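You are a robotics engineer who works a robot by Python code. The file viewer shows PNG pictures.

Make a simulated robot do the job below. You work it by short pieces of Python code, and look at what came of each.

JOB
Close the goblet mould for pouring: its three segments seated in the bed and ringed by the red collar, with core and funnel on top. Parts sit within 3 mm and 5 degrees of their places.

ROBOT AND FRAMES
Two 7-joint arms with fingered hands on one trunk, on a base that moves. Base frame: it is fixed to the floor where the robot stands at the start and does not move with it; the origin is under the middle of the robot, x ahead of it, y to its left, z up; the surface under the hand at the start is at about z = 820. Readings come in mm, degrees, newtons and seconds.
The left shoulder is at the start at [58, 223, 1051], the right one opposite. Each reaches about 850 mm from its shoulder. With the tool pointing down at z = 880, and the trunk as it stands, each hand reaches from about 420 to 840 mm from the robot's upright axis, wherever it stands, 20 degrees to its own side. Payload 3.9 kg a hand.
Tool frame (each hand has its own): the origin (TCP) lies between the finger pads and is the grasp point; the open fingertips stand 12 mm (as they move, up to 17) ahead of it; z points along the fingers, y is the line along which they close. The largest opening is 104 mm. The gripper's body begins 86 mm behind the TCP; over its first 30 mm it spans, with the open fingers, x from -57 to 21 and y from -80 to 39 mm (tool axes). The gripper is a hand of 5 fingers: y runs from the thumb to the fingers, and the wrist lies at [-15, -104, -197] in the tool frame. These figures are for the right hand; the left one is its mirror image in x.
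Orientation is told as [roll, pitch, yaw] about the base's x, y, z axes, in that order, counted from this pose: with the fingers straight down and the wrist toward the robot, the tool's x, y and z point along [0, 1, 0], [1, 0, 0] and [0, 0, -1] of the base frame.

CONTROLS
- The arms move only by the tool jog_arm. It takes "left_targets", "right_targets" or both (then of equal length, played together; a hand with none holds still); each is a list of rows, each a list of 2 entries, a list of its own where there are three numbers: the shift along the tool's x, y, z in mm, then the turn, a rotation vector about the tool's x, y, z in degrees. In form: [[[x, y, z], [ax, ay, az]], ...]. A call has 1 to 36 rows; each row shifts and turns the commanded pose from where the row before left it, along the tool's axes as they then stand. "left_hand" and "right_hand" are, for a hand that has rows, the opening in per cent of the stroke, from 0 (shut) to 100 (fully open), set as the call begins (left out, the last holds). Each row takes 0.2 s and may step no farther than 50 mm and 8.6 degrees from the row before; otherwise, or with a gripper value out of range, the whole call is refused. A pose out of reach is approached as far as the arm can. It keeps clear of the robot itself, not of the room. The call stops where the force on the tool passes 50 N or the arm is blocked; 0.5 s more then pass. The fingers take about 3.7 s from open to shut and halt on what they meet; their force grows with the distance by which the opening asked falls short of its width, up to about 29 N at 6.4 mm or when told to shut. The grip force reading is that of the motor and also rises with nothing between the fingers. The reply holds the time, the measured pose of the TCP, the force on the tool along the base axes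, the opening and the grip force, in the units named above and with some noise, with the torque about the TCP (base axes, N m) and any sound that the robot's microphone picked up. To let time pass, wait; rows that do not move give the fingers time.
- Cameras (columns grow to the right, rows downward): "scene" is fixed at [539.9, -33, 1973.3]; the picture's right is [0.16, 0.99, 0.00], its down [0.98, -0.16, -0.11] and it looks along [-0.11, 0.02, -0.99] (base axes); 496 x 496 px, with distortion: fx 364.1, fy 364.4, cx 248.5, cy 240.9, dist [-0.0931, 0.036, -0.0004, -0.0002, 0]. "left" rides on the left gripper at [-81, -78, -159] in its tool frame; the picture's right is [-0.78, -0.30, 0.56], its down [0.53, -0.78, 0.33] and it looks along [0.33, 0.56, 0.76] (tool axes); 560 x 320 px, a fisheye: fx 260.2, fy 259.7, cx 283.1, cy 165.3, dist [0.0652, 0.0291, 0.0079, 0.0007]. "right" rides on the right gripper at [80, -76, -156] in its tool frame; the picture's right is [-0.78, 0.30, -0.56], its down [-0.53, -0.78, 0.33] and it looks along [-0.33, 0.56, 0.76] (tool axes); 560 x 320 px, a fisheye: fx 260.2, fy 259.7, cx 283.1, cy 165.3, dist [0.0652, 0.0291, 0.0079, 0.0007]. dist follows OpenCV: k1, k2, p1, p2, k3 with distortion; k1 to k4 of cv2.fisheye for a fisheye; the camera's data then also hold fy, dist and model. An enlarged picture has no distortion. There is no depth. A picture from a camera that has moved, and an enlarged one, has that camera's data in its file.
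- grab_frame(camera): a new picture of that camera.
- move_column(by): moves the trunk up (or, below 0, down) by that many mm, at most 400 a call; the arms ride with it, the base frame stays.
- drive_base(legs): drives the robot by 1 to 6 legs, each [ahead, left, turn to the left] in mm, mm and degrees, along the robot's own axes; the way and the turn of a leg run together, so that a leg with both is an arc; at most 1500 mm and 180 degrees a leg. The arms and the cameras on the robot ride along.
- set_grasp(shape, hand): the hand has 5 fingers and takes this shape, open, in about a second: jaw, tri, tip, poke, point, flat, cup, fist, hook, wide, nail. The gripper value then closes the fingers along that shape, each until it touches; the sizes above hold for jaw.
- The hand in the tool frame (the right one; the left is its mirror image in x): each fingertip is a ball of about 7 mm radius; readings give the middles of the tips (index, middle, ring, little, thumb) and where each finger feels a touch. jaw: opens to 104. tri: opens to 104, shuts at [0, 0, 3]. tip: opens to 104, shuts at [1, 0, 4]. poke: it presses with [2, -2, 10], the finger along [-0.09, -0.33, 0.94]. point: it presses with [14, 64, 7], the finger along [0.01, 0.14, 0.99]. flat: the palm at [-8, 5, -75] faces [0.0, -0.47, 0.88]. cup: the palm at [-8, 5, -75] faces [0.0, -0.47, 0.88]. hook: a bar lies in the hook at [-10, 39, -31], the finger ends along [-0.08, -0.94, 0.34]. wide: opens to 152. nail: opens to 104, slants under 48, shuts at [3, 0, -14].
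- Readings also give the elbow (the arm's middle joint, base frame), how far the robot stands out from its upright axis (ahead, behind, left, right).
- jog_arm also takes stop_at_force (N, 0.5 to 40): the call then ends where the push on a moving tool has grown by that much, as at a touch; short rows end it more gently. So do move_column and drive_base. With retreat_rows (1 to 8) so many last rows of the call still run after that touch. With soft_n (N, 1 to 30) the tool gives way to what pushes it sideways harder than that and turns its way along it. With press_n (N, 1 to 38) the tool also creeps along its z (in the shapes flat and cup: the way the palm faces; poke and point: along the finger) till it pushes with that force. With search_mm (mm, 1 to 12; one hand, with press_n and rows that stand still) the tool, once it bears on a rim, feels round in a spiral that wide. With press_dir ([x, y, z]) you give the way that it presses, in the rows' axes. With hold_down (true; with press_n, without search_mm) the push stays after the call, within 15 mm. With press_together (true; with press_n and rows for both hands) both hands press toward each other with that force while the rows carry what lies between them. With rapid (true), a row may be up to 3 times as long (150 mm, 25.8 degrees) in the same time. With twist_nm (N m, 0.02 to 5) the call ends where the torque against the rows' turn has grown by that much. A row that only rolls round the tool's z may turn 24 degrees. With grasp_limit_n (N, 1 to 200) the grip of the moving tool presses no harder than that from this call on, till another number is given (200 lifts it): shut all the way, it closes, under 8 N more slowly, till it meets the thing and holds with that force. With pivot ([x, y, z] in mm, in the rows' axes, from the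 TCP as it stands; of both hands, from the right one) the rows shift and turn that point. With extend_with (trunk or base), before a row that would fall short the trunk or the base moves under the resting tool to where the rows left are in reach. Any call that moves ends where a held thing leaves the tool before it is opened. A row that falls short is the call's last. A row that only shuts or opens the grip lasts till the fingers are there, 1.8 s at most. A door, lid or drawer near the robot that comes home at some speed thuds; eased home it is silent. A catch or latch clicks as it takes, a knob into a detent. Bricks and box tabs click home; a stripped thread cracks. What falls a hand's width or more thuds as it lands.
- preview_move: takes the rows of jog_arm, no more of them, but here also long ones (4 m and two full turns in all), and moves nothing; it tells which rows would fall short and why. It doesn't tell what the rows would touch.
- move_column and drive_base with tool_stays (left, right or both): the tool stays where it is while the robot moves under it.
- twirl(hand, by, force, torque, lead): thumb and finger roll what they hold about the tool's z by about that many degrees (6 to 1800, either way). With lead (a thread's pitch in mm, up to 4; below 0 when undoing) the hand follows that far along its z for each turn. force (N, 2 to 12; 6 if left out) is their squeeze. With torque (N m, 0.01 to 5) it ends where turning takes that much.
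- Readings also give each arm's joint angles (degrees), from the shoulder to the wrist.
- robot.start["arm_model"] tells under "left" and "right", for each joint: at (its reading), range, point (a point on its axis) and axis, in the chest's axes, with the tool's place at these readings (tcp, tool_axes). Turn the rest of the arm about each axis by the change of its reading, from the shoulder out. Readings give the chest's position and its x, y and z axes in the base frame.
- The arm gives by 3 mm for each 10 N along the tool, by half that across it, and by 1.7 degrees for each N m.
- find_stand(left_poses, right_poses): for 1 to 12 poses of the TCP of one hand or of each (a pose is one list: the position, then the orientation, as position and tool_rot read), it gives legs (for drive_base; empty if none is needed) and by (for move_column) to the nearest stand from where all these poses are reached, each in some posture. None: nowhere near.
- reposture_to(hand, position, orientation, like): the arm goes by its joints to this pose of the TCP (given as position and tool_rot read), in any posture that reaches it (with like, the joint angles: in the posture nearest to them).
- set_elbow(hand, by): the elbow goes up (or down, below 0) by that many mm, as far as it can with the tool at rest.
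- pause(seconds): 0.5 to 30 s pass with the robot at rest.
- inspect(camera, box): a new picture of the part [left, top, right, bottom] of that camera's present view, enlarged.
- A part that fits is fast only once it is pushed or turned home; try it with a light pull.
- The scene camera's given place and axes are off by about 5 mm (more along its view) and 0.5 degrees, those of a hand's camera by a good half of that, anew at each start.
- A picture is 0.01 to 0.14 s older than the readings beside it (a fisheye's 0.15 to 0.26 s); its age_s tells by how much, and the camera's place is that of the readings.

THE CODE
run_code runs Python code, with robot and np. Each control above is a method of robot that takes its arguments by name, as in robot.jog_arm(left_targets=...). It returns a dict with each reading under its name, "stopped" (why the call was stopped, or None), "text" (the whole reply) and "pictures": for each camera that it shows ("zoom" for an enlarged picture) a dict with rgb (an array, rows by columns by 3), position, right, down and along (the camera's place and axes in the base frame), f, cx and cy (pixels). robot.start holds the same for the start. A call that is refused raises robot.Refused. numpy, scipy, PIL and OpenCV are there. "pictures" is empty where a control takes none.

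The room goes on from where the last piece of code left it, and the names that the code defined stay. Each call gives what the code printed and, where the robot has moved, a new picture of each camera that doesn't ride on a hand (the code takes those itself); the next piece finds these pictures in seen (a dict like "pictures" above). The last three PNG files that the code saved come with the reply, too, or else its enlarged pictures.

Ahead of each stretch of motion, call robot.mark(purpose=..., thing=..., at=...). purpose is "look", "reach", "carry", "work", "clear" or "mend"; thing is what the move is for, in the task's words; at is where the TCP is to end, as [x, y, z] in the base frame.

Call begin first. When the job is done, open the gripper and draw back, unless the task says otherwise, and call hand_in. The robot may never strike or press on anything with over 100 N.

Request:
begin()

```text
The code runs in /workdir/runs/start0.
clock: 0.0
left_position: [541.7, 24.2, 1024.0]
left_tool_rot: [0.1, 0.1, 0.1]
left_ft_force: [0.9, 0.4, -0.2]
left_wrist_torque: [0.01, -0.03, -0.05]
left_grip_width: 103.6
left_grasp_force: 0.1
left_shape: jaw
left_fingertips: [[-6.4, 58.3, 2.8], [10.9, 58.8, 4.0], [27.5, 59.4, 0.6], [42.6, 57.1, -19.5], [0.0, -58.4, 1.2]]
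left_joint angles: [108.5, 19.1, -69.8, 95.8, -115.8, 101.7, -110.8]
left_elbow: [366.5, 314.7, 1105.9]
right_position: [410.7, -322.9, 1089.0]
right_tool_rot: [0.0, -0.1, 0.0]
right_ft_force: [0.5, 0.7, 0.0]
right_wrist_torque: [-0.05, 0.0, -0.03]
right_grip_width: 103.9
right_grasp_force: 0.1
right_shape: jaw
right_fingertips: [[6.3, 57.6, 3.3], [-11.6, 58.7, 3.3], [-27.9, 58.8, 0.4], [-42.7, 56.4, -19.2], [0.6, -59.1, 1.9]]
right_joint angles: [96.4, 64.3, -32.3, 118.1, -95.8, 115.3, -136.0]
right_elbow: [209.2, -511.9, 1058.0]
trunk travel left (down, up): [-175.0, 217.0]
robot x, y, heading: [-1.7, 2.2, 0.0]
stands out: [617.0, 424.0, 380.0, 594.0]
chest position: [20.2, -2.0, 1056.9]
chest axes: [[0.9857, 0.0002, -0.1686], [0.0, 1.0, 0.0014], [0.1686, -0.0014, 0.9857]]
at 0 s; pictures: scene
```

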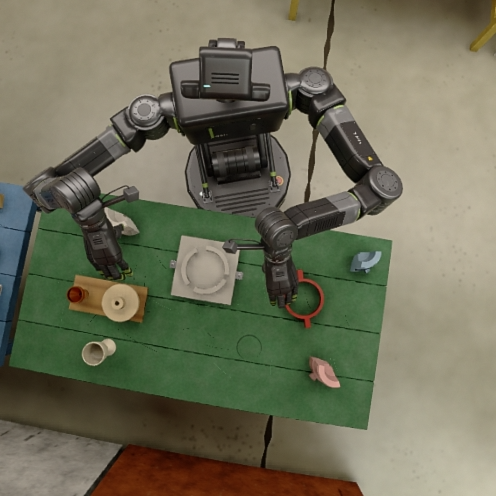

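```python
from PIL import Image
import cv2, json
print(robot.start.keys())
print(robot.start['arm_model'])
p=robot.start['pictures']['scene']
print({k:v for k,v in p.items() if k!='rgb'})
def save(im,name):
    Image.fromarray(im).save(name)
r=robot.inspect(camera='scene',box=[0,170,400,440]); z=r['pictures']['zoom']; print(z['rgb'].shape,{k:v for k,v in z.items() if k!='rgb'}); save(z['rgb'],'a.png')
r=robot.inspect(camera='scene',box=[160,225,250,315]); z=r['pictures']['zoom']; zbed=z; save(z['rgb'],'b.png')
r=robot.inspect(camera='scene',box=[55,265,165,375]); z=r['pictures']['zoom']; zboard=z; save(z['rgb'],'c.png')
```

```text
dict_keys(['stopped', 'text', 'clock', 'left_position', 'left_tool_rot', 'left_ft_force', 'left_wrist_torque', 'left_grip_width', 'left_grasp_force', 'left_shape', 'left_fingertips', 'left_joint angles', 'left_elbow', 'right_position', 'right_tool_rot', 'right_ft_force', 'right_wrist_torque', 'right_grip_width', 'right_grasp_force', 'right_shape', 'right_fingertips', 'right_joint angles', 'right_elbow', 'trunk travel left (down, up)', 'robot x, y, heading', 'stands out', 'chest position', 'chest axes', 'pictures', 'arm_model'])
{'left': {'at': [108.53, 19.13, -69.8, 95.81, -115.83, 101.75, -110.76], 'range': [[-66.0, 170.0], [-23.0, 147.0], [-147.0, 147.0], [2.0, 144.0], [-164.0, 164.0], [-115.0, 115.0], [-172.0, 172.0]], 'point': [[38.0, 155.0, 0.2], [38.0, 224.5, 0.1], [126.0, 256.8, 29.7], [334.9, 314.2, 107.4], [361.7, 230.4, 152.4], [380.1, 42.3, 233.4], [420.1, 42.2, 195.7]], 'axis': [[-0.0002, -1.0, 0.0014], [-0.3197, 0.0014, 0.9475], [-0.8953, -0.3279, -0.3016], [0.4071, -0.3275, -0.8527], [-0.0892, 0.9148, -0.3939], [0.6408, 0.3555, 0.6804], [-0.7284, 0.0014, 0.6852]], 'slides': [False, False, False, False, False, False, False], 'tcp':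 [516.4, 27.0, 56.7], 'tool_axes': [[0.0003, 1.0, -0.0018], [0.9856, 0.0, 0.1694], [0.1694, -0.0019, -0.9856]]}, 'right': {'at': [96.42, 64.27, -32.33, 118.06, -95.8, 115.29, -136.01], 'range': [[-66.0, 170.0], [-23.0, 147.0], [-147.0, 147.0], [2.0, 144.0], [-164.0, 164.0], [-115.0, 115.0], [-172.0, 172.0]], 'point': [[37.9, -152.1, 0.6], [37.9, -221.6, 0.7], [80.2, -310.1, 5.7], [186.8, -512.0, 35.2], [211.0, -464.8, 118.5], [238.7, -335.3, 275.8], [278.8, -335.4, 238.2]], 'axis': [[-0.0002, -1.0, 0.0014], [0.1137, -0.0014, -0.9935], [0.4312, -0.9009, 0.0506], [-0.8172, -0.3661, 0.4452], [0.1348, 0.6297, 0.7651], [-0.4749, 0.7187, -0.5078], [0.7287, -0.0023, -0.6848]], 'slides': [False, False, False, False, False, False, False], 'tcp': [375.2, -320.8, 99.2], 'tool_axes': [[0.0009, 1.0, -0.0024], [0.9855, -0.0005, 0.1699], [0.1699, -0.0025, -0.9855]]}}
{'position': array([ 539.9,  -33. , 1973.3]), 'right': array([0.1621, 0.9868, 0.    ]), 'down': array([ 0.9802, -0.161 , -0.1149]), 'along': array([-0.1134,  0.0186, -0.9934]), 'f': 364.1, 'cx': 248.5, 'cy': 240.9, 'fy': 364.4, 'dist': array([-0.0931,  0.036 , -0.0004, -0.0002,  0.    ]), 'model': 'radial', 'age_s': 0.1}
(496, 496, 3) {'position': array([ 539.9,  -33. , 1973.3]), 'right': array([0.1621, 0.9868, 0.    ]), 'down': array([ 0.9802, -0.161 , -0.1149]), 'along': array([-0.1134,  0.0186, -0.9934]), 'f': 429.9, 'cx': 309.7, 'cy': 171.9, 'age_s': 0.1}
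at 0 s; pictures: a.png, b.png, c.png
```

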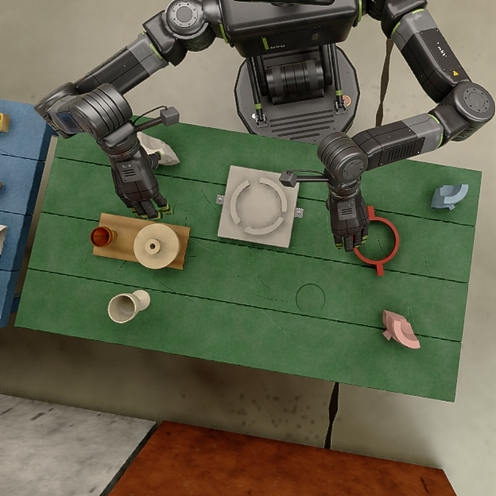

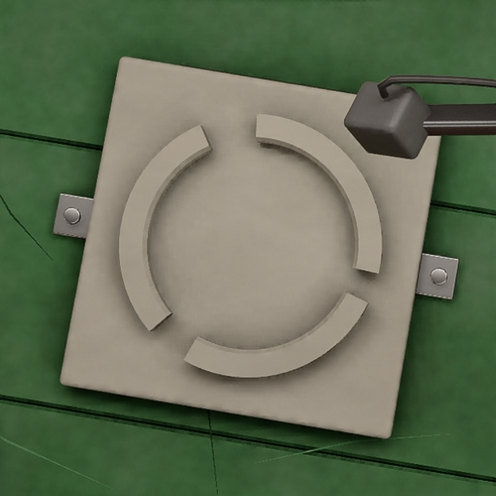

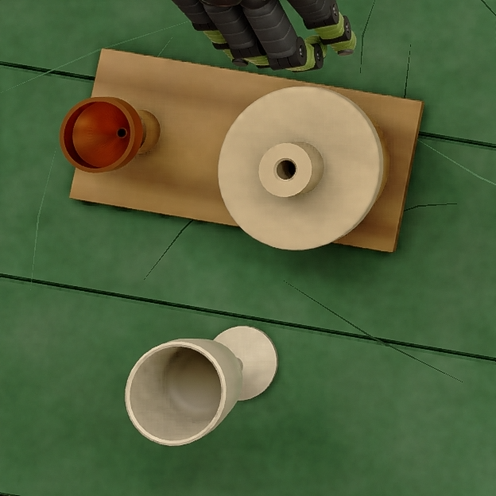

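```python
def insp(cam,box,name=None):
    z=robot.inspect(camera=cam,box=box)['pictures']['zoom']
    if name: save(z['rgb'],name)
    return z
zblue=insp('scene',[340,235,392,287],'a.png')
zpink=insp('scene',[297,346,349,398],'b.png')
zwhite=insp('scene',[95,195,147,247],'c.png')
```

```text
at 0 s; pictures: a.png, b.png, c.png
```

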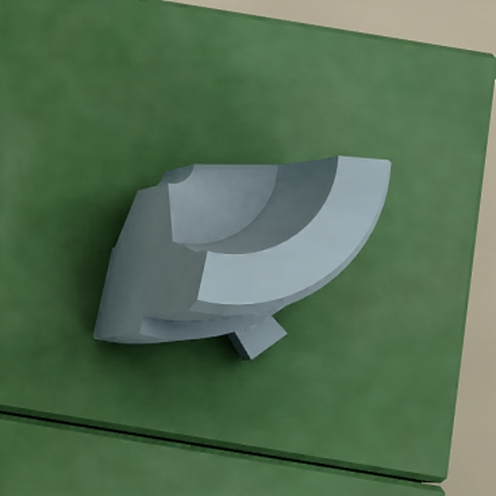

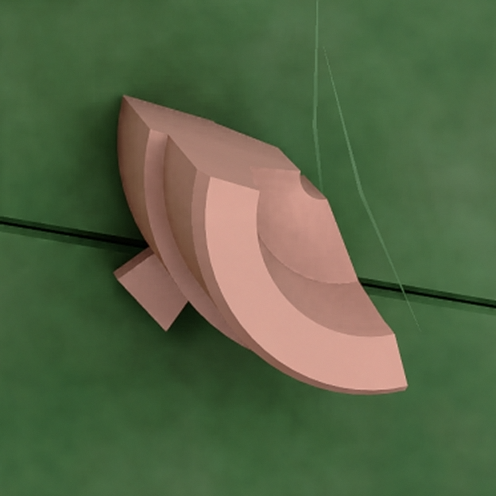

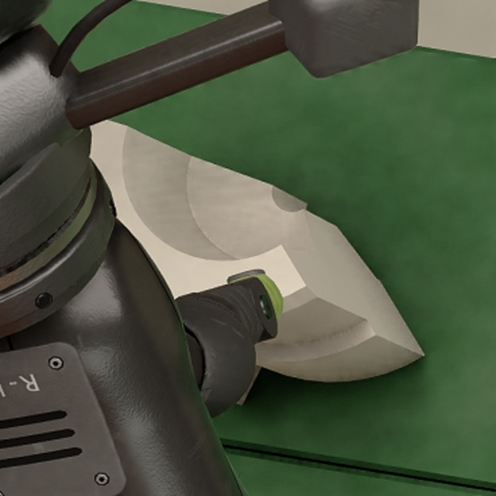

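```python
zcol=insp('scene',[270,264,338,332],'a.png')
L0=robot.grab_frame(camera='left')['pictures']['left']
R0=robot.grab_frame(camera='right')['pictures']['right']
def up(im,k=2): return cv2.resize(im,None,fx=k,fy=k,interpolation=cv2.INTER_CUBIC)
save(up(L0['rgb']),'b.png');save(up(R0['rgb']),'c.png')
for q in (L0,R0): print({k:v for k,v in q.items() if k!='rgb'})
```

```text
{'position': array([ 462.3,  -56.4, 1183. ]), 'right': array([-0.2963, -0.7756, -0.5573]), 'down': array([-0.7775,  0.5347, -0.3309]), 'along': array([ 0.5546,  0.3354, -0.7615]), 'f': 260.2, 'cx': 283.1, 'cy': 165.3, 'fy': 259.7, 'dist': array([0.0652, 0.0291, 0.0079, 0.0007]), 'model': 'fisheye', 'age_s': 0.22}
{'position': array([ 332. , -243.1, 1245.2]), 'right': array([ 0.2969, -0.7766,  0.5557]), 'down': array([-0.7775, -0.5344, -0.3316]), 'along': array([ 0.5544, -0.3336, -0.7625]), 'f': 260.2, 'cx': 283.1, 'cy': 165.3, 'fy': 259.7, 'dist': array([0.0652, 0.0291, 0.0079, 0.0007]), 'model': 'fisheye', 'age_s': 0.185}
at 0 s; pictures: a.png, b.png, c.png
```

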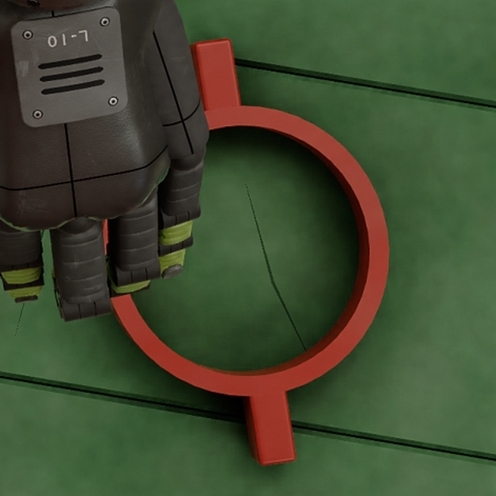

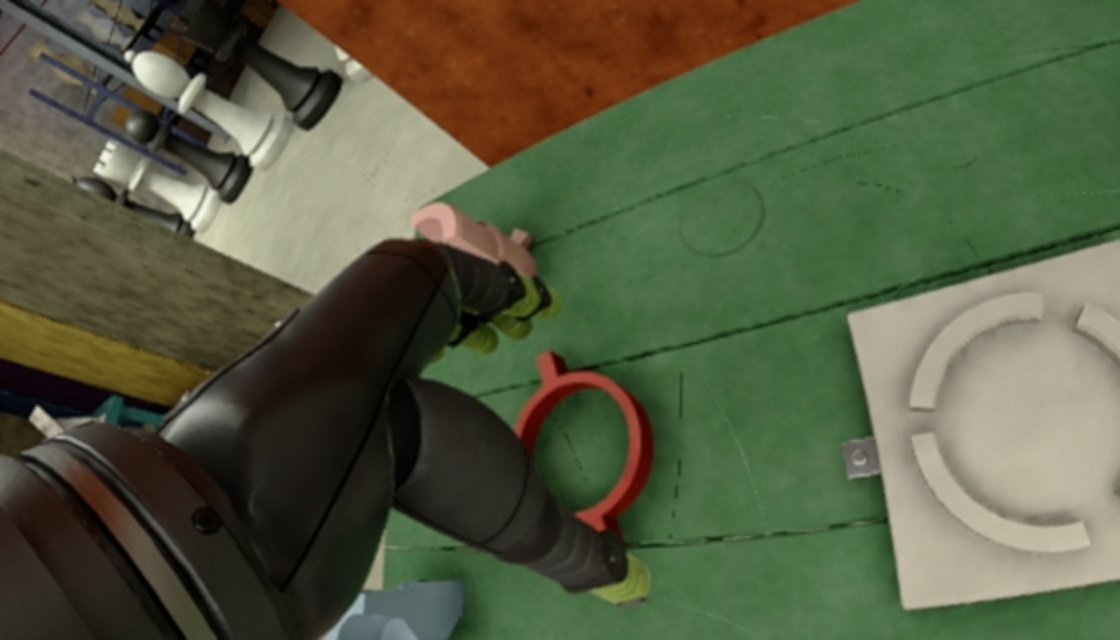

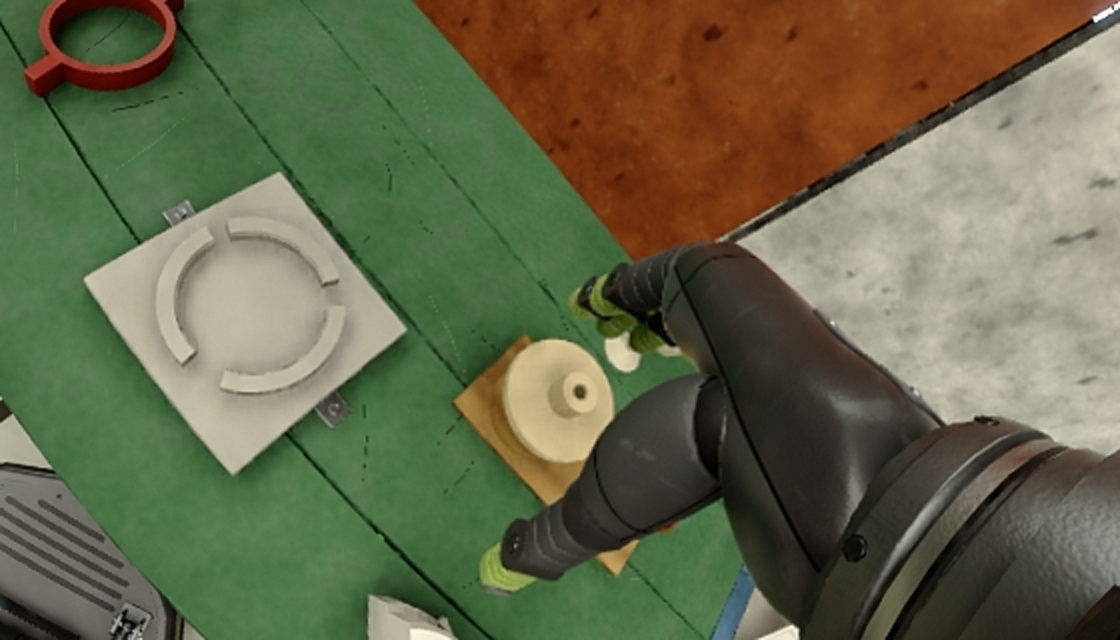

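```python
zRbed=insp('right',[30,75,215,250],'a.png')
zLbed=insp('left',[410,115,560,315],'b.png')
zRcore=insp('right',[215,150,345,300],'c.png')
for q in (zRbed,zLbed,zRcore): print(q['rgb'].shape,{k:v for k,v in q.items() if k!='rgb'})
```

```text
(560, 560, 3) {'position': array([ 332. , -243.1, 1245.2]), 'right': array([ 0.2969, -0.7766,  0.5557]), 'down': array([-0.7775, -0.5344, -0.3316]), 'along': array([ 0.5544, -0.3336, -0.7625]), 'f': 534.7, 'cx': 702.4, 'cy': 288.2, 'age_s': 0.185}
(560, 560, 3) {'position': array([ 462.3,  -56.4, 1183. ]), 'right': array([-0.2963, -0.7756, -0.5573]), 'down': array([-0.7775,  0.5347, -0.3309]), 'along': array([ 0.5546,  0.3354, -0.7615]), 'f': 487.9, 'cx': -243.8, 'cy': 131.5, 'age_s': 0.22}
(560, 560, 3) {'position': array([ 332. , -243.1, 1245.2]), 'right': array([ 0.2969, -0.7766,  0.5557]), 'down': array([-0.7775, -0.5344, -0.3316]), 'along': array([ 0.5544, -0.3336, -0.7625]), 'f': 890.5, 'cx': 292.0, 'cy': 53.2, 'age_s': 0.185}
at 0 s; pictures: a.png, b.png, c.png
```

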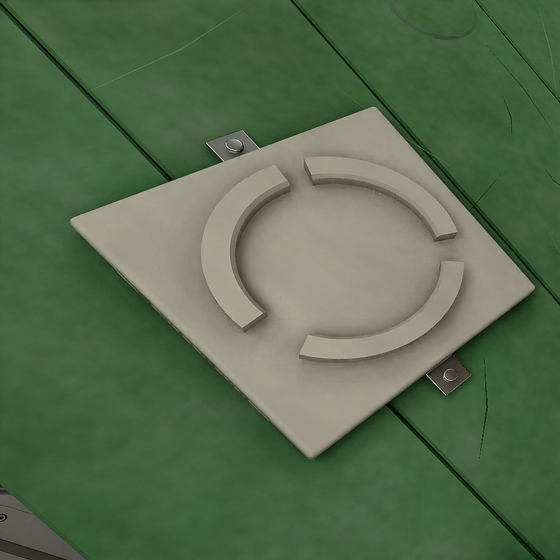

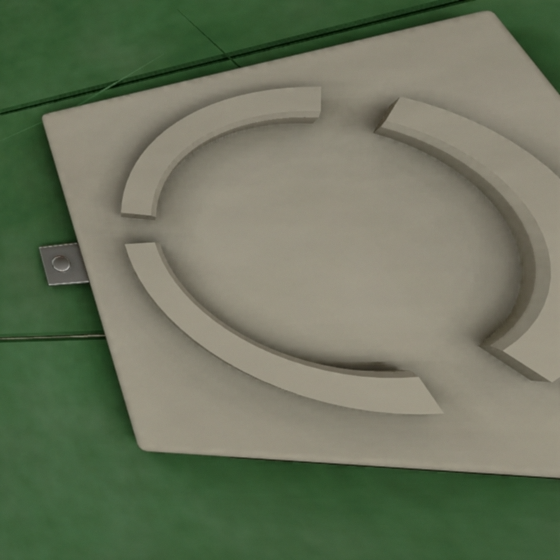

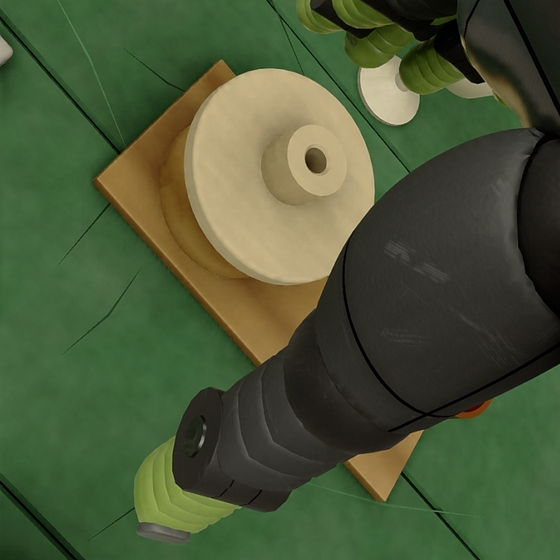

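```python
from scipy.spatial.transform import Rotation as Rot
from scipy.optimize import least_squares
np.set_printoptions(precision=1,suppress=True,linewidth=150)
def camR(c): return np.array([c['right'],c['down'],c['along']]).T
def ray(c,uv):
    uv=np.array(uv,float)
    m=c.get('model')
    K=np.array([[c['f'],0,c['cx']],[0,c.get('fy',c['f']),c['cy']],[0,0,1]])
    if m=='fisheye': n=cv2.fisheye.undistortPoints(uv.reshape(1,1,2),K,np.array(c['dist'],float)).ravel()
    elif m=='radial': n=cv2.undistortPoints(uv.reshape(1,1,2),K,np.array(c['dist'],float)).ravel()
    else: n=(uv-[c['cx'],c['cy']])/c['f']
    d=camR(c)@np.array([n[0],n[1],1]); return np.array(c['position'],float),d/np.linalg.norm(d)
def proj(c,P):
    P=np.atleast_2d(np.array(P,float)); Q=(P-c['position'])@camR(c)
    m=c.get('model')
    K=np.array([[c['f'],0,c['cx']],[0,c.get('fy',c['f']),c['cy']],[0,0,1]])
    if m=='fisheye': return cv2.fisheye.projectPoints(Q.reshape(-1,1,3),np.zeros(3),np.zeros(3),K,np.array(c['dist'],float))[0].reshape(-1,2)
    if m=='radial': return cv2.projectPoints(Q.reshape(-1,1,3),np.zeros(3),np.zeros(3),K,np.array(c['dist'],float))[0].reshape(-1,2)
    return Q[:,:2]/Q[:,2:]*c['f']+[c['cx'],c['cy']]
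def onz(c,uv,z):
    o,d=ray(c,uv); return o+d*(z-o[2])/d[2]
def tri(obs):
    A=np.zeros((3,3));b=np.zeros(3);rs=[ray(c,uv) for c,uv in obs]
    for o,d in rs:
        M=np.eye(3)-np.outer(d,d);A+=M;b+=M@o
    P=np.linalg.solve(A,b)
    return P,np.array([np.linalg.norm(np.cross(P-o,d)) for o,d in rs])
print(zbed['f'],zbed['cx'],zbed['cy'])
# bed corners
print('near-right',tri([(zbed,(121,57)),(zRbed,(311,459))]))
print('far-right',tri([(zbed,(60,383)),(zRbed,(536,288)),(zLbed,(491,11))]))
print('far-left',tri([(zbed,(390,438)),(zRbed,(374,106)),(zLbed,(42,116))]))
print('near-left',tri([(zRbed,(69,219)),(zLbed,(140,450))]))
ends=[((202,125),(299,357),(551,381)),((211,149),(307,335),(503,348)),((257,114),(244,328),(443,412)),((256,137),(264,313),(420,377)),((379,273),(277,164),(125,244)),((357,270),(289,181),(156,243)),((367,301),(304,158),(121,213)),((347,291),(311,173),(155,215)),((184,359),(457,233),(321,87)),((197,337),(437,234),(321,111)),((152,331),(464,262),(399,97)),((170,315),(441,262),(383,123))]
for a,b,c in ends: print(tri([(zbed,a),(zRbed,b),(zLbed,c)]),tri([(zRbed,b),(zLbed,c)]))
print('screw',tri([(zbed,(439,276)),(zRbed,(234,145)),(zLbed,(61,263))]))
```

```text
1987.7 487.7 87.5
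near-right (array([ 359.1, -220.4,  830.5]), array([2.5, 2.5]))
far-right (array([ 535.6, -281.8,  828.7]), array([2.6, 2.9, 3.2]))
far-left (array([ 599.5, -102. ,  823.7]), array([3.1, 4.2, 1.8]))
near-left (array([419.9, -41.2, 828.5]), array([5.3, 5.3]))
(array([ 405.1, -179.1,  840.6]), array([2.5, 4.5, 3.5])) (array([ 404.8, -180.4,  841.4]), array([3.8, 3.8]))
(array([ 418.9, -175.5,  842.9]), array([2.5, 3.6, 3.7])) (array([ 418.1, -176.6,  844.4]), array([3.4, 3.4]))
(array([ 405.1, -146.3,  842.3]), array([1.9, 5.4, 3.9])) (array([ 405.4, -147.2,  842.8]), array([4.6, 4.6]))
(array([ 417.7, -148.9,  843.1]), array([1.9, 5.3, 4. ])) (array([ 417.7, -149.8,  843.8]), array([4.6, 4.6]))
(array([506.6, -92.5, 839.7]), array([3. , 6. , 3.3])) (array([507.4, -93.9, 839.6]), array([4.6, 4.6]))
(array([ 501.8, -104.7,  837.8]), array([2.6, 5.2, 3.7])) (array([ 501.5, -106.1,  839.5]), array([4.3, 4.3]))
(array([ 521.2, -101.1,  839.8]), array([2.5, 5.2, 2.7])) (array([ 522.4, -102. ,  838.4]), array([3.9, 3.9]))
(array([ 513. , -112. ,  843.1]), array([2.9, 4.7, 2.8])) (array([ 513. , -113.5,  844.2]), array([3.6, 3.6]))
(array([ 534.9, -208.6,  840.4]), array([2.5, 3.2, 2.2])) (array([ 534.7, -210. ,  840.6]), array([2.4, 2.4]))
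(array([ 523.9, -198.7,  844.1]), array([2.2, 2.8, 2.1])) (array([ 523.6, -199.9,  844.6]), array([2.2, 2.2]))
(array([ 516. , -224.4,  841.8]), array([3. , 3.8, 2.9])) (array([ 515.6, -226. ,  842.3]), array([3., 3.]))
(array([ 508.5, -212.6,  839.7]), array([2.3, 2.4, 2.4])) (array([ 507.6, -213.5,  841. ]), array([2.1, 2.1]))
screw (array([513.5, -59.1, 816.8]), array([2.7, 5.1, 2.6]))
at 0 s; pictures: none, as the robot has not moved
```

```python
def show(c,name,k=2,pts=None,curves=None,gamma=1.0,grid=True,crop=None):
    im=c['rgb'].astype(np.float32)/255
    im=(np.clip(im,0,1)**gamma*255).astype(np.uint8)
    im=cv2.resize(im,None,fx=k,fy=k,interpolation=cv2.INTER_CUBIC).copy()
    T=lambda p:(int(round(((p[0]+.5)*k-.5)*16)),int(round(((p[1]+.5)*k-.5)*16)))
    if grid:
        for g in range(0,c['rgb'].shape[1],50):
            cv2.line(im,(int(g*k),0),(int(g*k),8),(255,255,0),1);cv2.putText(im,str(g),(int(g*k)+2,20),0,0.4,(255,255,0),1)
            for h in range(0,c['rgb'].shape[0],50): cv2.drawMarker(im,(int(g*k),int(h*k)),(255,255,0),cv2.MARKER_CROSS,5,1)
        for g in range(50,c['rgb'].shape[0],50):
            cv2.putText(im,str(g),(6,int(g*k)+4),0,0.4,(255,255,0),1)
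    if curves is not None:
        for cu in curves:
            uv=proj(c,cu)
            if np.abs(uv).max()>1e5: continue
            cv2.polylines(im,[np.array([T(p) for p in uv],np.int32)],False,(0,255,255),1,cv2.LINE_AA,4)
    if pts is not None:
        for p in pts: cv2.circle(im,T(p),24,(255,0,255),-1,cv2.LINE_AA,4)
    if crop is not None: im=im[int(crop[1]*k):int(crop[3]*k),int(crop[0]*k):int(crop[2]*k)]
    save(im,name)
show(zblue,'a.png',gamma=.7);show(zpink,'b.png',gamma=.8);show(zwhite,'c.png',gamma=.8)
```

```text
at 0 s; pictures: a.png, b.png, c.png
```

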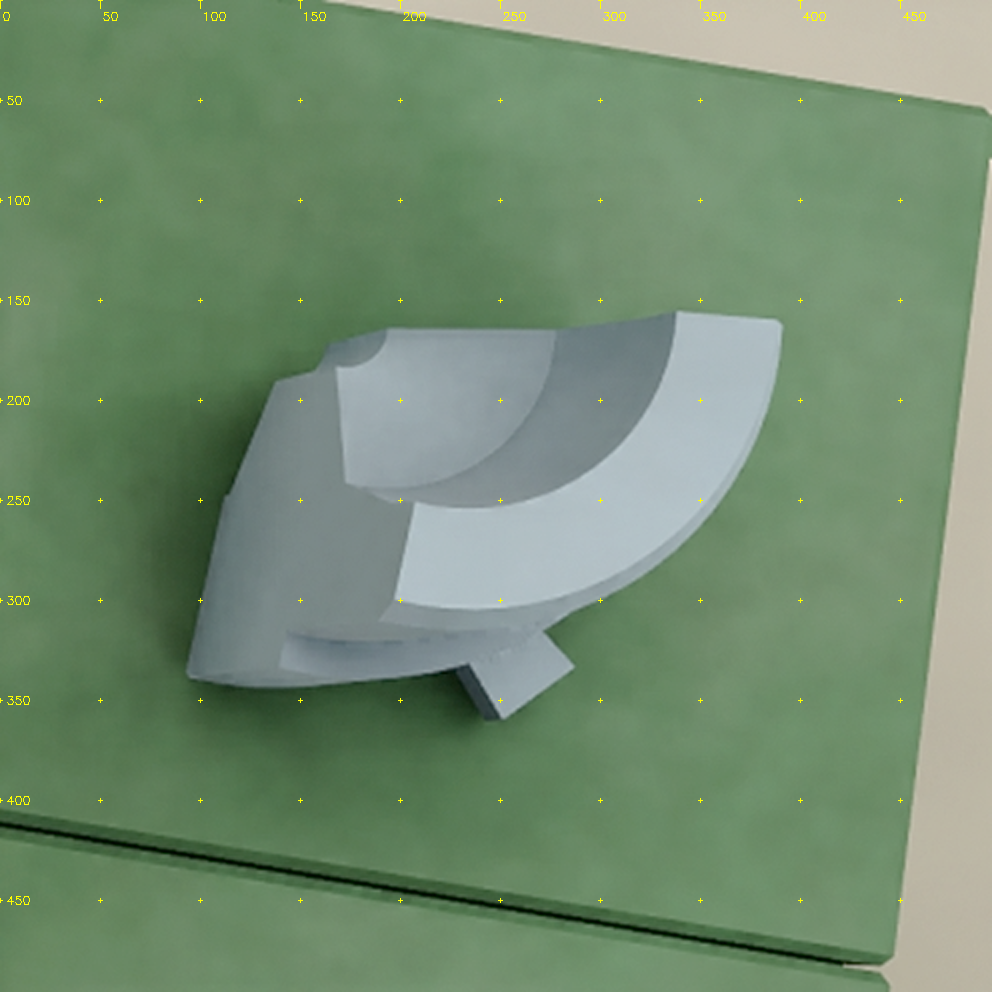

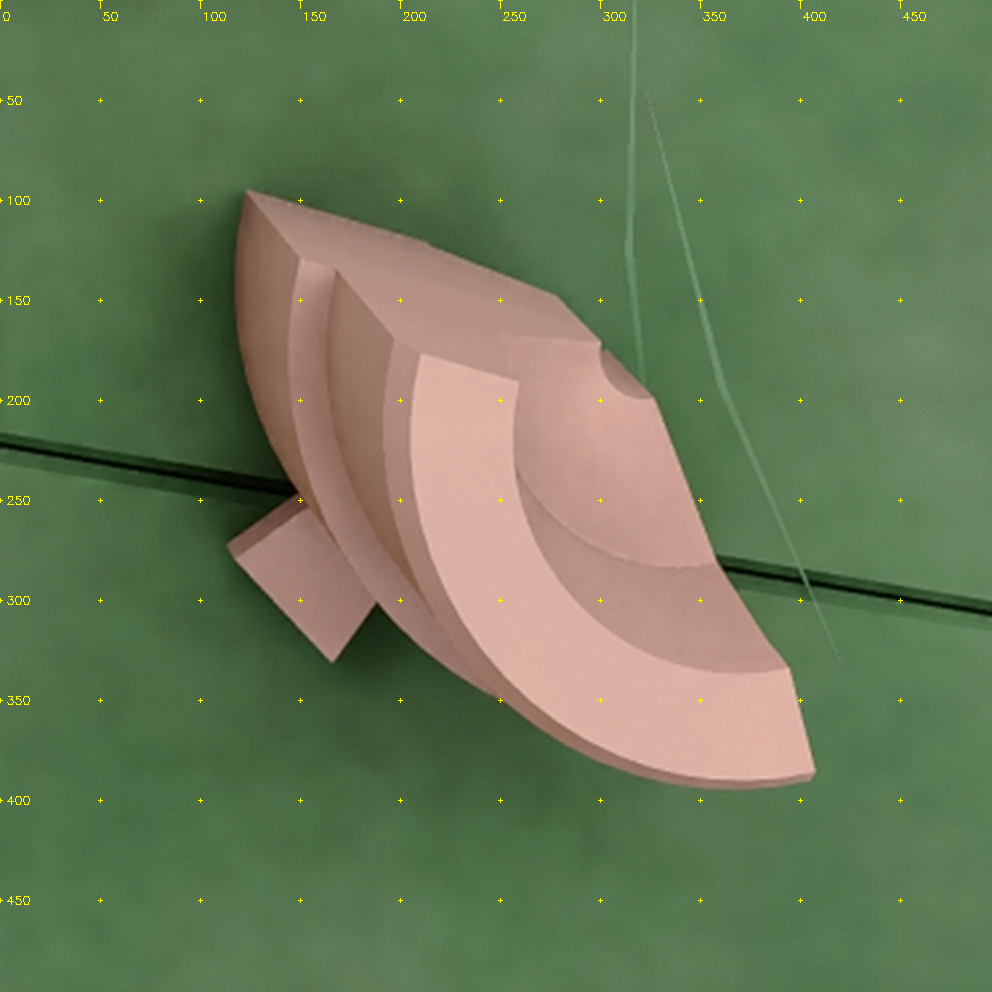

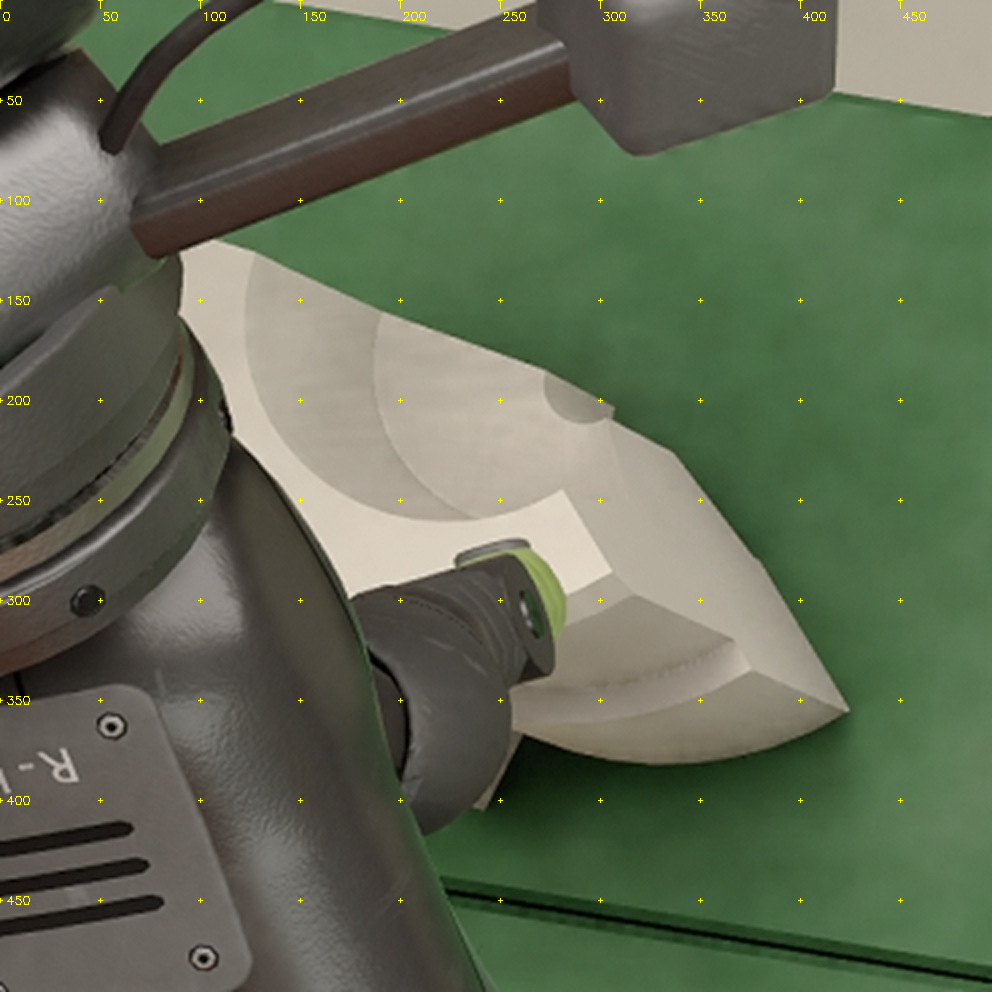

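```python
names=['to','ti','cb','li','lo','fo','fi','sb','st','tr']
OB={'blue':(zblue,{0:dict(to=(395,598),ti=(414,502),cb=(380,620),li=(287,634),lo=(280,666),fo=(188,676),fi=(225,496),sb=(277,381),st=(336,367),tr=(346,483)),1:dict(to=(778,320),ti=(677,311),tr=(557,330),st=(387,328),cb=(782,324))},[(-1,1,(503,719)),(1,1,(574,667)),(-1,0,(486,720))]),
'pink':(zpink,{0:dict(to=(421,353),ti=(519,380),cb=(394,337),li=(336,268),lo=(301,258),fo=(247,190),fi=(428,241),sb=(557,295),st=(601,342),tr=(503,337)),1:dict(to=(815,771),ti=(790,668),tr=(718,563),st=(654,398),cb=(811,779))},[(-1,1,(237,558)),(1,1,(332,662)),(-1,0,(227,545))]),
'white':(zwhite,{1:dict(to=(612,570),ti=(563,490),cb=(635,594),li=(734,639),lo=(752,669),fo=(850,710),fi=(760,561),sb=(674,452),st=(609,418)),0:dict(ti=(254,251),tr=(383,312),st=(545,371))},[(1,0,(485,810))])}
def prof(q):
    H,rto,rti,zc,ru,zl,rf,rfi,rs,zsb,zst,rtr,ztr,rk,zk=q
    return dict(to=(rto,H),ti=(rti,H),cb=(ru,zc),li=(ru,zl),lo=(rf,zl),fo=(rf,0),fi=(rfi,0),sb=(rs,zsb),st=(rs,zst),tr=(rtr,ztr),k=(rk,zk))
def pol(c,r,a,z): a=np.radians(a); return np.array([c[0]+r*np.cos(a),c[1]+r*np.sin(a),z])
def res(x,Z0):
    P=prof(x[:15]);out=[]
    for i,(n,(c,F,K)) in enumerate(OB.items()):
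        cx,cy,am,hs,hk=x[15+5*i:20+5*i]
        for f,D in F.items():
            for k,uv in D.items():
                out+=list(proj(c,pol((cx,cy),P[k][0],am+(2*f-1)*hs,Z0+P[k][1]))[0]-(np.array(uv)/2-.25))
        for s,t,uv in K: out+=list(proj(c,pol((cx,cy),P['k'][0],am+s*hk,Z0+t*P['k'][1]))[0]-(np.array(uv)/2-.25))
    return np.array(out)
x0=[110,46,30,100,50,50,56,26,7,20,50,28,70,70,10, 540,340,29,50,5, 830,140,-56,60,8, 280,-380,-34,70,11]
for Z0 in (815,820):
    s=least_squares(res,x0,args=(Z0,),loss='soft_l1');print(Z0,{k:np.round(v,1).tolist() for k,v in prof(s.x[:15]).items()},s.x[15:].reshape(3,5),np.abs(s.fun).max(),s.fun.std())
print(s.fun)
```

```text
815 {'to': [49.5, 109.7], 'ti': [34.0, 109.7], 'cb': [52.6, 103.5], 'li': [52.6, 53.9], 'lo': [58.3, 53.9], 'fo': [58.3, 0.0], 'fi': [26.5, 0.0], 'sb': [7.2, 15.6], 'st': [7.2, 49.1], 'tr': [28.2, 69.9], 'k': [73.7, 10.7]} [[ 501.8  316.1   26.2   49.5    5.8]
 [ 821.3  172.   -55.8   59.5    8.8]
 [ 269.9 -378.1  -46.4   69.2   11.5]] 1.8896712792702601 0.5291805931565335
820 {'to': [49.3, 109.2], 'ti': [33.9, 109.2], 'cb': [52.4, 103.0], 'li': [52.4, 53.6], 'lo': [58.0, 53.6], 'fo': [58.0, 0.0], 'fi': [26.4, 0.0], 'sb': [7.1, 15.6], 'st': [7.1, 48.9], 'tr': [28.1, 69.6], 'k': [73.3, 10.7]} [[ 502.   314.6   26.2   49.5    5.8]
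 [ 820.1  171.2  -55.8   59.5    8.8]
 [ 271.  -376.6  -46.4   69.2   11.5]] 1.8896712058806315 0.5291805925488403
[ 0.5  0.5  1.2  0.4 -0.2  0.1 -0.2 -0.7 -0.3 -0.  -0.2  0.3  0.7  0.6 -0.4  0.4 -0.4 -0.3  0.5 -0.4 -0.4 -0.3  0.7 -0.1 -0.3 -0.6  0.2  0.1  0.3
  0.2  0.3 -0.3 -0.4  0.1 -1.4  0.1  0.5 -0.5  0.2  0.3  0.4  0.1 -0.   0.2  0.7  0.2 -0.5  0.5 -0.6  1.4 -0.3  0.6 -0.1 -0.4 -0.4 -1.9  0.4 -0.3
  0.1 -0.   0.1 -0.4  0.3  0.  -0.1  0.1 -0.2  0.9 -0.2 -0.3 -0.6 -0.8  0.5  0.5  0.7 -0.3  0.4 -0.3  0.3  0.4 -0.2 -0.4 -0.6  1.4 -1.3 -0.3 -0.5
  0.3 -0.4 -0.3  0.4  0.4 -0.6 -0.4  0.7 -0.5 -0.   0.1]
at 0 s; pictures: none, as the robot has not moved
```

```python
SEGX=s.x.copy()
S0=robot.start['pictures']['scene']
for uv in [(392,240),(366,429),(9,366),(139,201),(250,219)]: print(uv,onz(S0,uv,820))
zb=insp('scene',[160,100,320,260]);show(zb,'a.png',gamma=.7)
zc=insp('scene',[92,274,150,332]);show(zc,'b.png')
zf=insp('scene',[58,275,98,315]);show(zf,'c.png',gamma=.7)
print(robot.find_stand(left_poses=[[843,137,912,0,0,-56]]))
print(robot.find_stand(left_poses=[[843,137,912,0,0,-56],[505,-193,925,0,0,-50]]))
print(robot.find_stand(left_poses=[[539,333,912,0,0,26]]))
print(robot.find_stand(left_poses=[[498,-125,925,0,0,61]]))
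print(robot.find_stand(right_poses=[[300,-407,912,0,0,134]]))
print(robot.find_stand(right_poses=[[300,-407,912,0,0,134],[436,-162,925,0,0,1]]))
print(robot.find_stand(right_poses=[[300,-407,912,0,0,-46],[436,-162,925,0,0,181]]))
```

```text
(392, 240) [480.7 447.2 820. ]
(366, 429) [1046.6  253.2  820. ]
(9, 366) [ 681.5 -832.6  820. ]
(139, 201) [ 221.4 -342.4  820. ]
(250, 219) [339.2   4.8 820. ]
{'stopped': None, 'text': 'legs: [[225.0, 0.0, 0.0], [0.0, 0.0, -15.0]]\nby: 0.0', 'legs': [[225.0, 0.0, 0.0], [0.0, 0.0, -15.0]], 'by': 0.0, 'pictures': {}}
{'stopped': None, 'text': 'legs: [[225.0, 0.0, 0.0]]\nby: 0.0', 'legs': [[225.0, 0.0, 0.0]], 'by': 0.0, 'pictures': {}}
{'stopped': None, 'text': 'legs: []\nby: 0.0', 'legs': [], 'by': 0.0, 'pictures': {}}
{'stopped': None, 'text': 'legs: [[75.0, -75.0, 0.0]]\nby: 0.0', 'legs': [[75.0, -75.0, 0.0]], 'by': 0.0, 'pictures': {}}
{'stopped': None, 'text': 'legs: []\nby: 0.0', 'legs': [], 'by': 0.0, 'pictures': {}}
{'stopped': None, 'text': 'legs: []\nby: 0.0', 'legs': [], 'by': 0.0, 'pictures': {}}
{'stopped': None, 'text': 'legs: []\nby: -100.0', 'legs': [], 'by': -100.0, 'pictures': {}}
at 0 s; pictures: scene, a.png, b.png, c.png
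```

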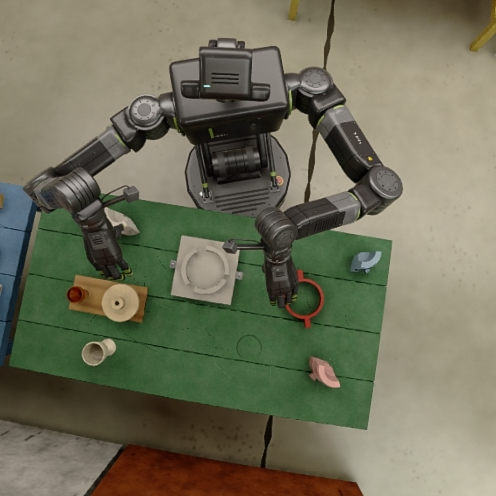

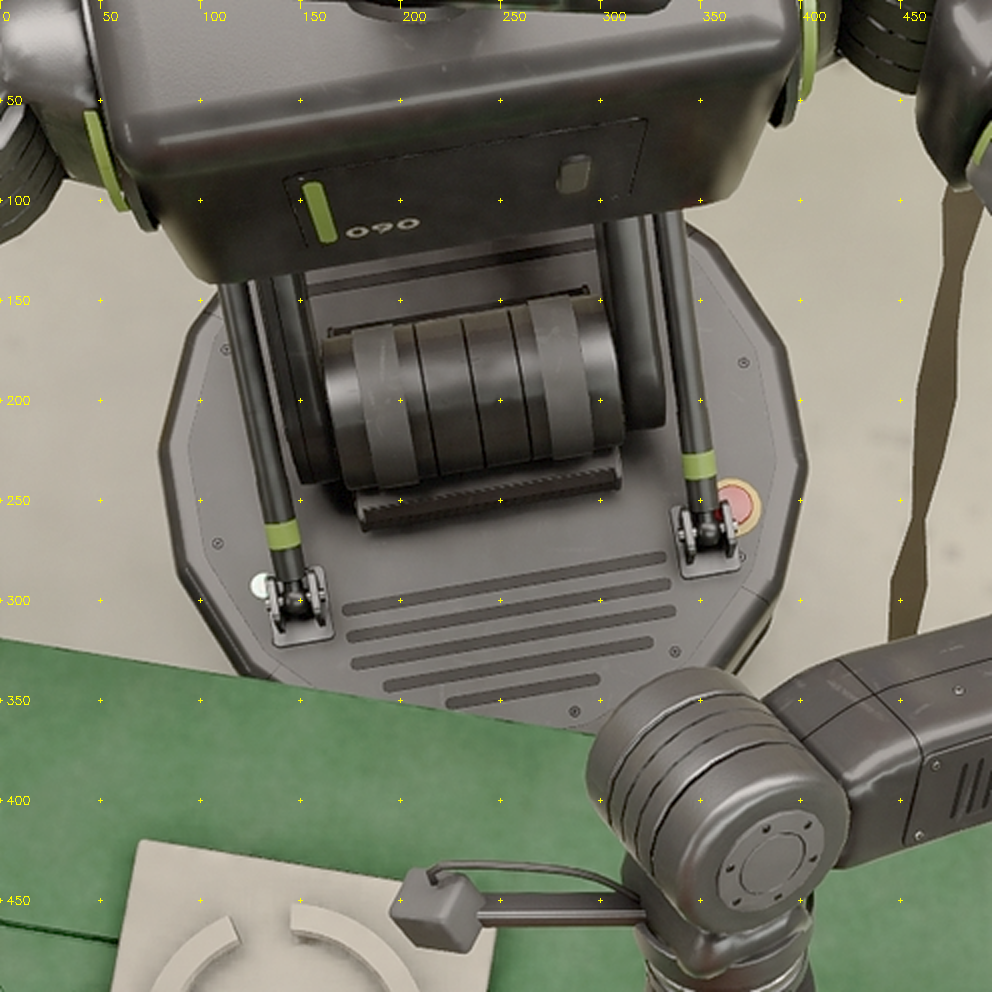

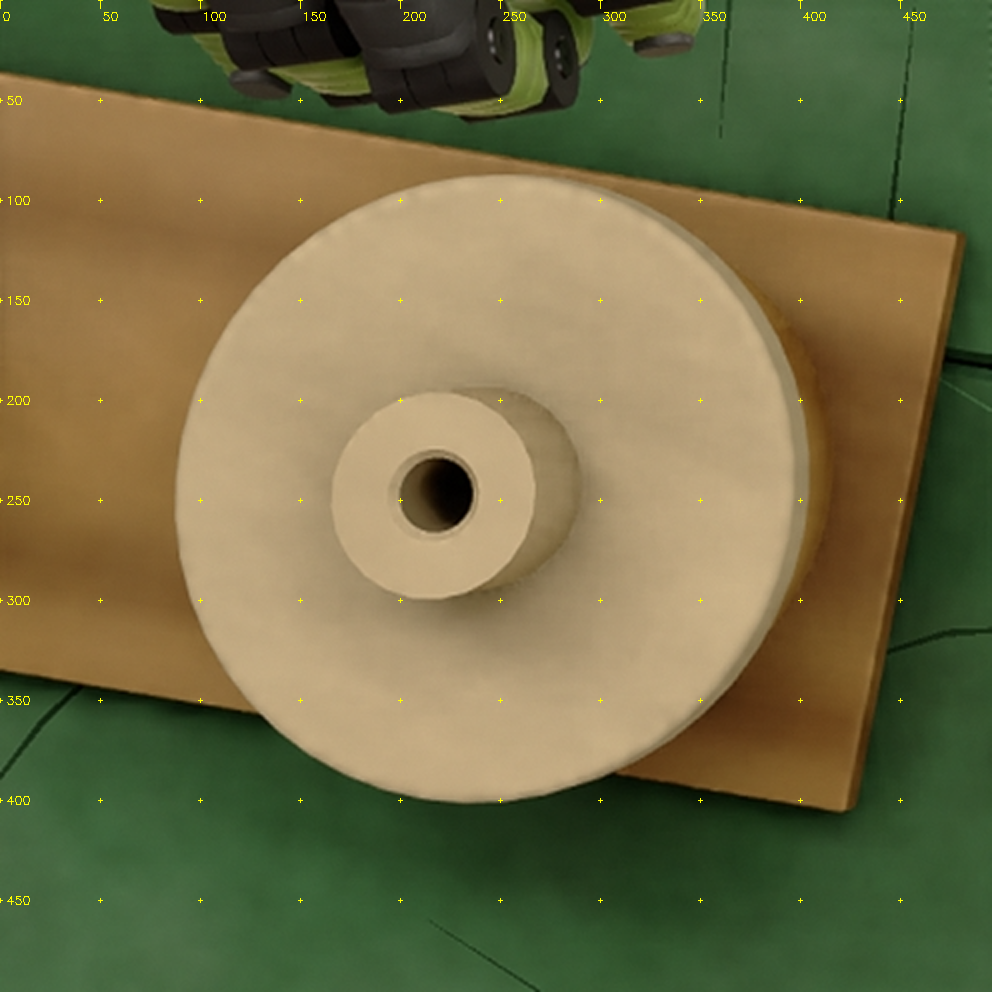

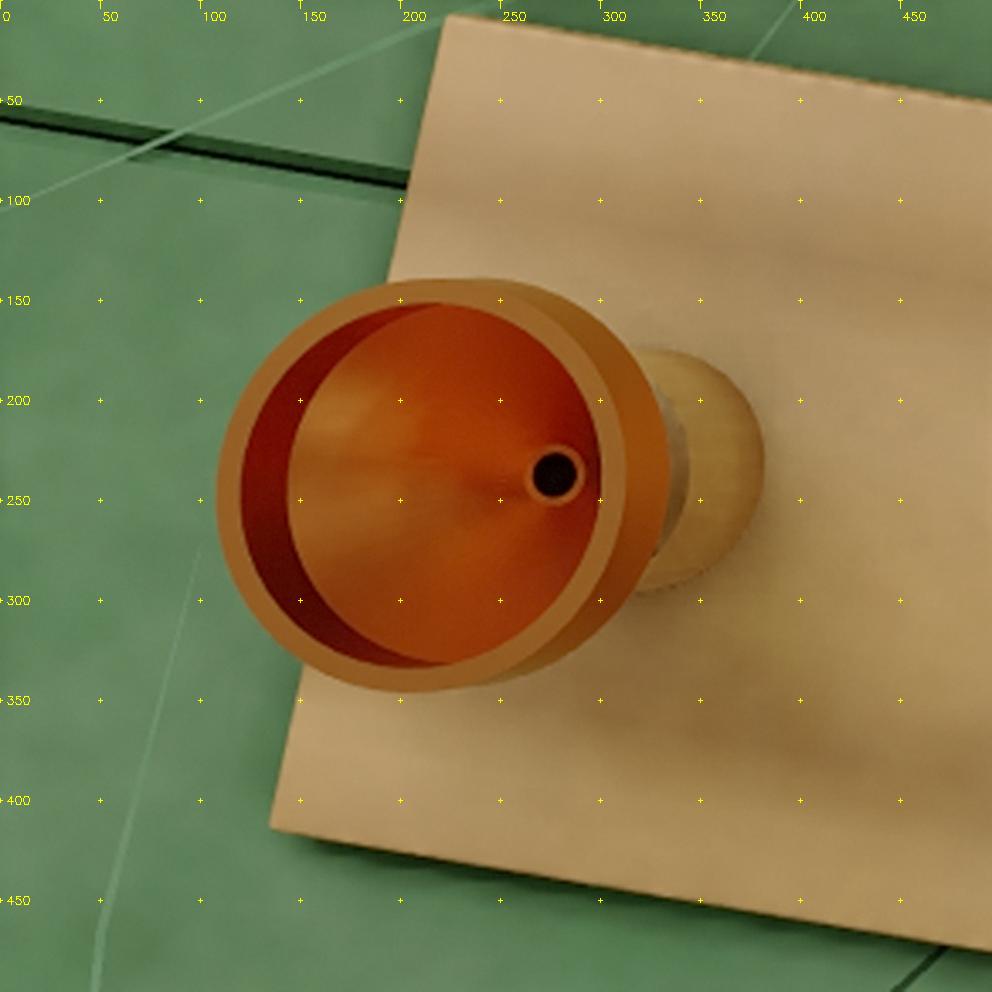

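```python
AM=robot.start['arm_model']
B0=np.array([[0,1,0],[1,0,0],[0,0,-1]],float).T
def rpy2R(rpy): return Rot.from_euler('xyz',rpy,degrees=True).as_matrix()@B0
def R2rpy(R): return Rot.from_matrix(R@B0.T).as_euler('xyz',degrees=True)
def Rz(a): return Rot.from_euler('z',a,degrees=True).as_matrix()
def rodr(a,t):
    K=np.array([[0,-a[2],a[1]],[a[2],0,-a[0]],[-a[1],a[0],0]]);return np.eye(3)+np.sin(t)*K+(1-np.cos(t))*K@K
for h in AM:
    m=AM[h];m['A']=np.array(m['axis'])/np.linalg.norm(m['axis'],axis=1)[:,None];m['P']=np.array(m['point']);m['q0']=np.array(m['at']);m['rg']=np.array(m['range'])
    m['T']=Rot.from_matrix(np.array(m['tool_axes']).T).as_matrix()
def fk(h,q):
    m=AM[h];R=np.eye(3);t=np.zeros(3);ps=[];ax=[]
    for i in range(7):
        ps.append(R@m['P'][i]+t);ax.append(R@m['A'][i])
        Ri=rodr(m['A'][i],np.radians(q[i]-m['q0'][i]));ti=m['P'][i]-Ri@m['P'][i]
        t=R@ti+t;R=R@Ri
    return R@np.array(m['tcp'])+t,R@m['T'],np.array(ps),np.array(ax)
def ik(h,p,R,q,chest,iters=60,center=0.3):
    cp,cR=chest;pl=cR.T@(np.array(p)-cp);Rl=cR.T@R;m=AM[h];q=np.array(q,float);lo,hi=m['rg'].T
    for it in range(iters):
        t,T,ps,ax=fk(h,q)
        e=np.r_[(pl-t)/300,Rot.from_matrix(Rl@T.T).as_rotvec()]
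        J=np.r_[np.cross(ax,t-ps).T/300,ax.T]
        g=np.exp(-(q-lo)/12)-np.exp(-(hi-q)/12)
        w=np.ones(7)
        for _ in range(2):
            Jw=J*w;Jp=Jw.T@np.linalg.inv(Jw@Jw.T+1e-4*np.eye(6))
            dq=Jp@e+(np.eye(7)-Jp@Jw)@(g*w)*(center if it<iters-6 else 0)
            bad=((q<=lo+1e-6)&(dq<0))|((q>=hi-1e-6)&(dq>0))
            if not bad.any():break
            w[bad]=0
        dq*=min(1,0.3/max(np.abs(dq).max(),1e-9));q=np.clip(q+np.degrees(dq),lo,hi)
    t,T,ps,ax=fk(h,q)
    err=np.linalg.norm(pl-t)+300*np.linalg.norm(Rot.from_matrix(Rl@T.T).as_rotvec())
    return q,err,np.minimum(q-lo,hi-q).min(),cR@ps[3]+cp
CH0=(np.array(robot.start['chest position']),np.array(robot.start['chest axes']).T)
def chest_at(x,y,hd,dz=0): return (Rz(hd)@CH0[0]+[x,y,dz],Rz(hd)@CH0[1])
poses={'wp':('right',(300,-407,912),134),'wp_up':('right',(300,-407,990),134),'wl':('right',(436,-162,925),1),'core':('right',(530,-415,930),20),'fun':('right',(490,-540,900),10),'funl':('right',(478,-161,1060),40),
'bp':('left',(539,333,912),26),'bl':('left',(498,-125,925),61),'bl_up':('left',(498,-125,990),61),'pp':('left',(843,137,912),-56),'pl':('left',(505,-193,925),-50)}
for st in [(0,0,0,0),(0,0,0,120),(0,0,0,200),(60,0,-18,0),(60,0,-18,120),(60,0,-18,200),(70,-30,-25,120),(70,0,-30,120)]:
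    ch=chest_at(*st);o=[]
    for k,(h,p,yw) in poses.items():
        q,e,mg,el=ik(h,p,rpy2R([0,0,yw]),AM[h]['q0'],ch);o.append(f"{k}:{'X%.0f'%e if e>1 else '%.0f'%mg}")
    print(st,' '.join(o))
for uvs in [((205,283),(738,200)),((135,155),(790,42)),((297,600),(708,533))]:
    for z in (300,400,800,850,900,1100,1150): print(z,[onz(zb,np.array(u)/2,z) for u in uvs])
```

```text
(0, 0, 0, 0) wp:16 wp_up:X240 wl:11 core:X40 fun:X73 funl:12 bp:30 bl:0 bl_up:X42 pp:X677 pl:21
(0, 0, 0, 120) wp:X684 wp_up:X265 wl:10 core:X242 fun:X150 funl:14 bp:31 bl:0 bl_up:0 pp:X629 pl:21
(0, 0, 0, 200) wp:X436 wp_up:X684 wl:13 core:X249 fun:X208 funl:16 bp:22 bl:0 bl_up:0 pp:X689 pl:20
(60, 0, -18, 0) wp:X266 wp_up:X253 wl:13 core:X120 fun:X70 funl:11 bp:10 bl:16 bl_up:13 pp:X359 pl:36
(60, 0, -18, 120) wp:X78 wp_up:X304 wl:12 core:X131 fun:X370 funl:14 bp:10 bl:19 bl_up:18 pp:X395 pl:36
(60, 0, -18, 200) wp:X488 wp_up:0 wl:15 core:X76 fun:X176 funl:17 bp:12 bl:18 bl_up:19 pp:X265 pl:25
(70, -30, -25, 120) wp:X399 wp_up:X322 wl:17 core:X69 fun:X109 funl:16 bp:9 bl:21 bl_up:20 pp:X493 pl:23
(70, 0, -30, 120) wp:X406 wp_up:X329 wl:20 core:X199 fun:X180 funl:8 bp:4 bl:20 bl_up:19 pp:X248 pl:24
300 [array([-154.9, -192. ,  300. ]), array([-154.1,  231.9,  300. ])]
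400 [array([-113.4, -182.5,  400. ]), array([-112.6,  216.1,  400. ])]
800 [array([  52.7, -144.5,  800. ]), array([ 53.3, 152.7, 800. ])]
850 [array([  73.5, -139.7,  850. ]), array([ 74. , 144.8, 850. ])]
900 [array([  94.2, -135. ,  900. ]), array([ 94.8, 136.9, 900. ])]
1100 [array([ 177.3, -116. , 1100. ]), array([ 177.7,  105.3, 1100. ])]
1150 [array([ 198. , -111.2, 1150. ]), array([ 198.5,   97.3, 1150. ])]
300 [array([-267.7, -231.4,  300. ]), array([-276.3,  295.1,  300. ])]
400 [array([-219.5, -219.5,  400. ]), array([-227.6,  275.5,  400. ])]
800 [array([ -26.4, -172.1,  800. ]), array([-32.4, 197.1, 800. ])]
850 [array([  -2.3, -166.2,  850. ]), array([ -8. , 187.3, 850. ])]
900 [array([  21.9, -160.2,  900. ]), array([ 16.3, 177.5, 900. ])]
1100 [array([ 118.4, -136.5, 1100. ]), array([ 113.9,  138.3, 1100. ])]
1150 [array([ 142.5, -130.6, 1150. ]), array([ 138.3,  128.4, 1150. ])]
300 [array([ 107.7, -158.7,  300. ]), array([106.9, 162.9, 300. ])]
400 [array([ 133.5, -151.2,  400. ]), array([132.8, 151.2, 400. ])]
800 [array([ 236.8, -121.1,  800. ]), array([236.3, 104.3, 800. ])]
850 [array([ 249.8, -117.4,  850. ]), array([249.2,  98.5, 850. ])]
900 [array([ 262.7, -113.6,  900. ]), array([262.2,  92.6, 900. ])]
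1100 [array([ 314.3,  -98.6, 1100. ]), array([ 313.9,   69.2, 1100. ])]
1150 [array([ 327.2,  -94.9, 1150. ]), array([ 326.8,   63.4, 1150. ])]
at 0 s; pictures: none, as the robot has not moved
```

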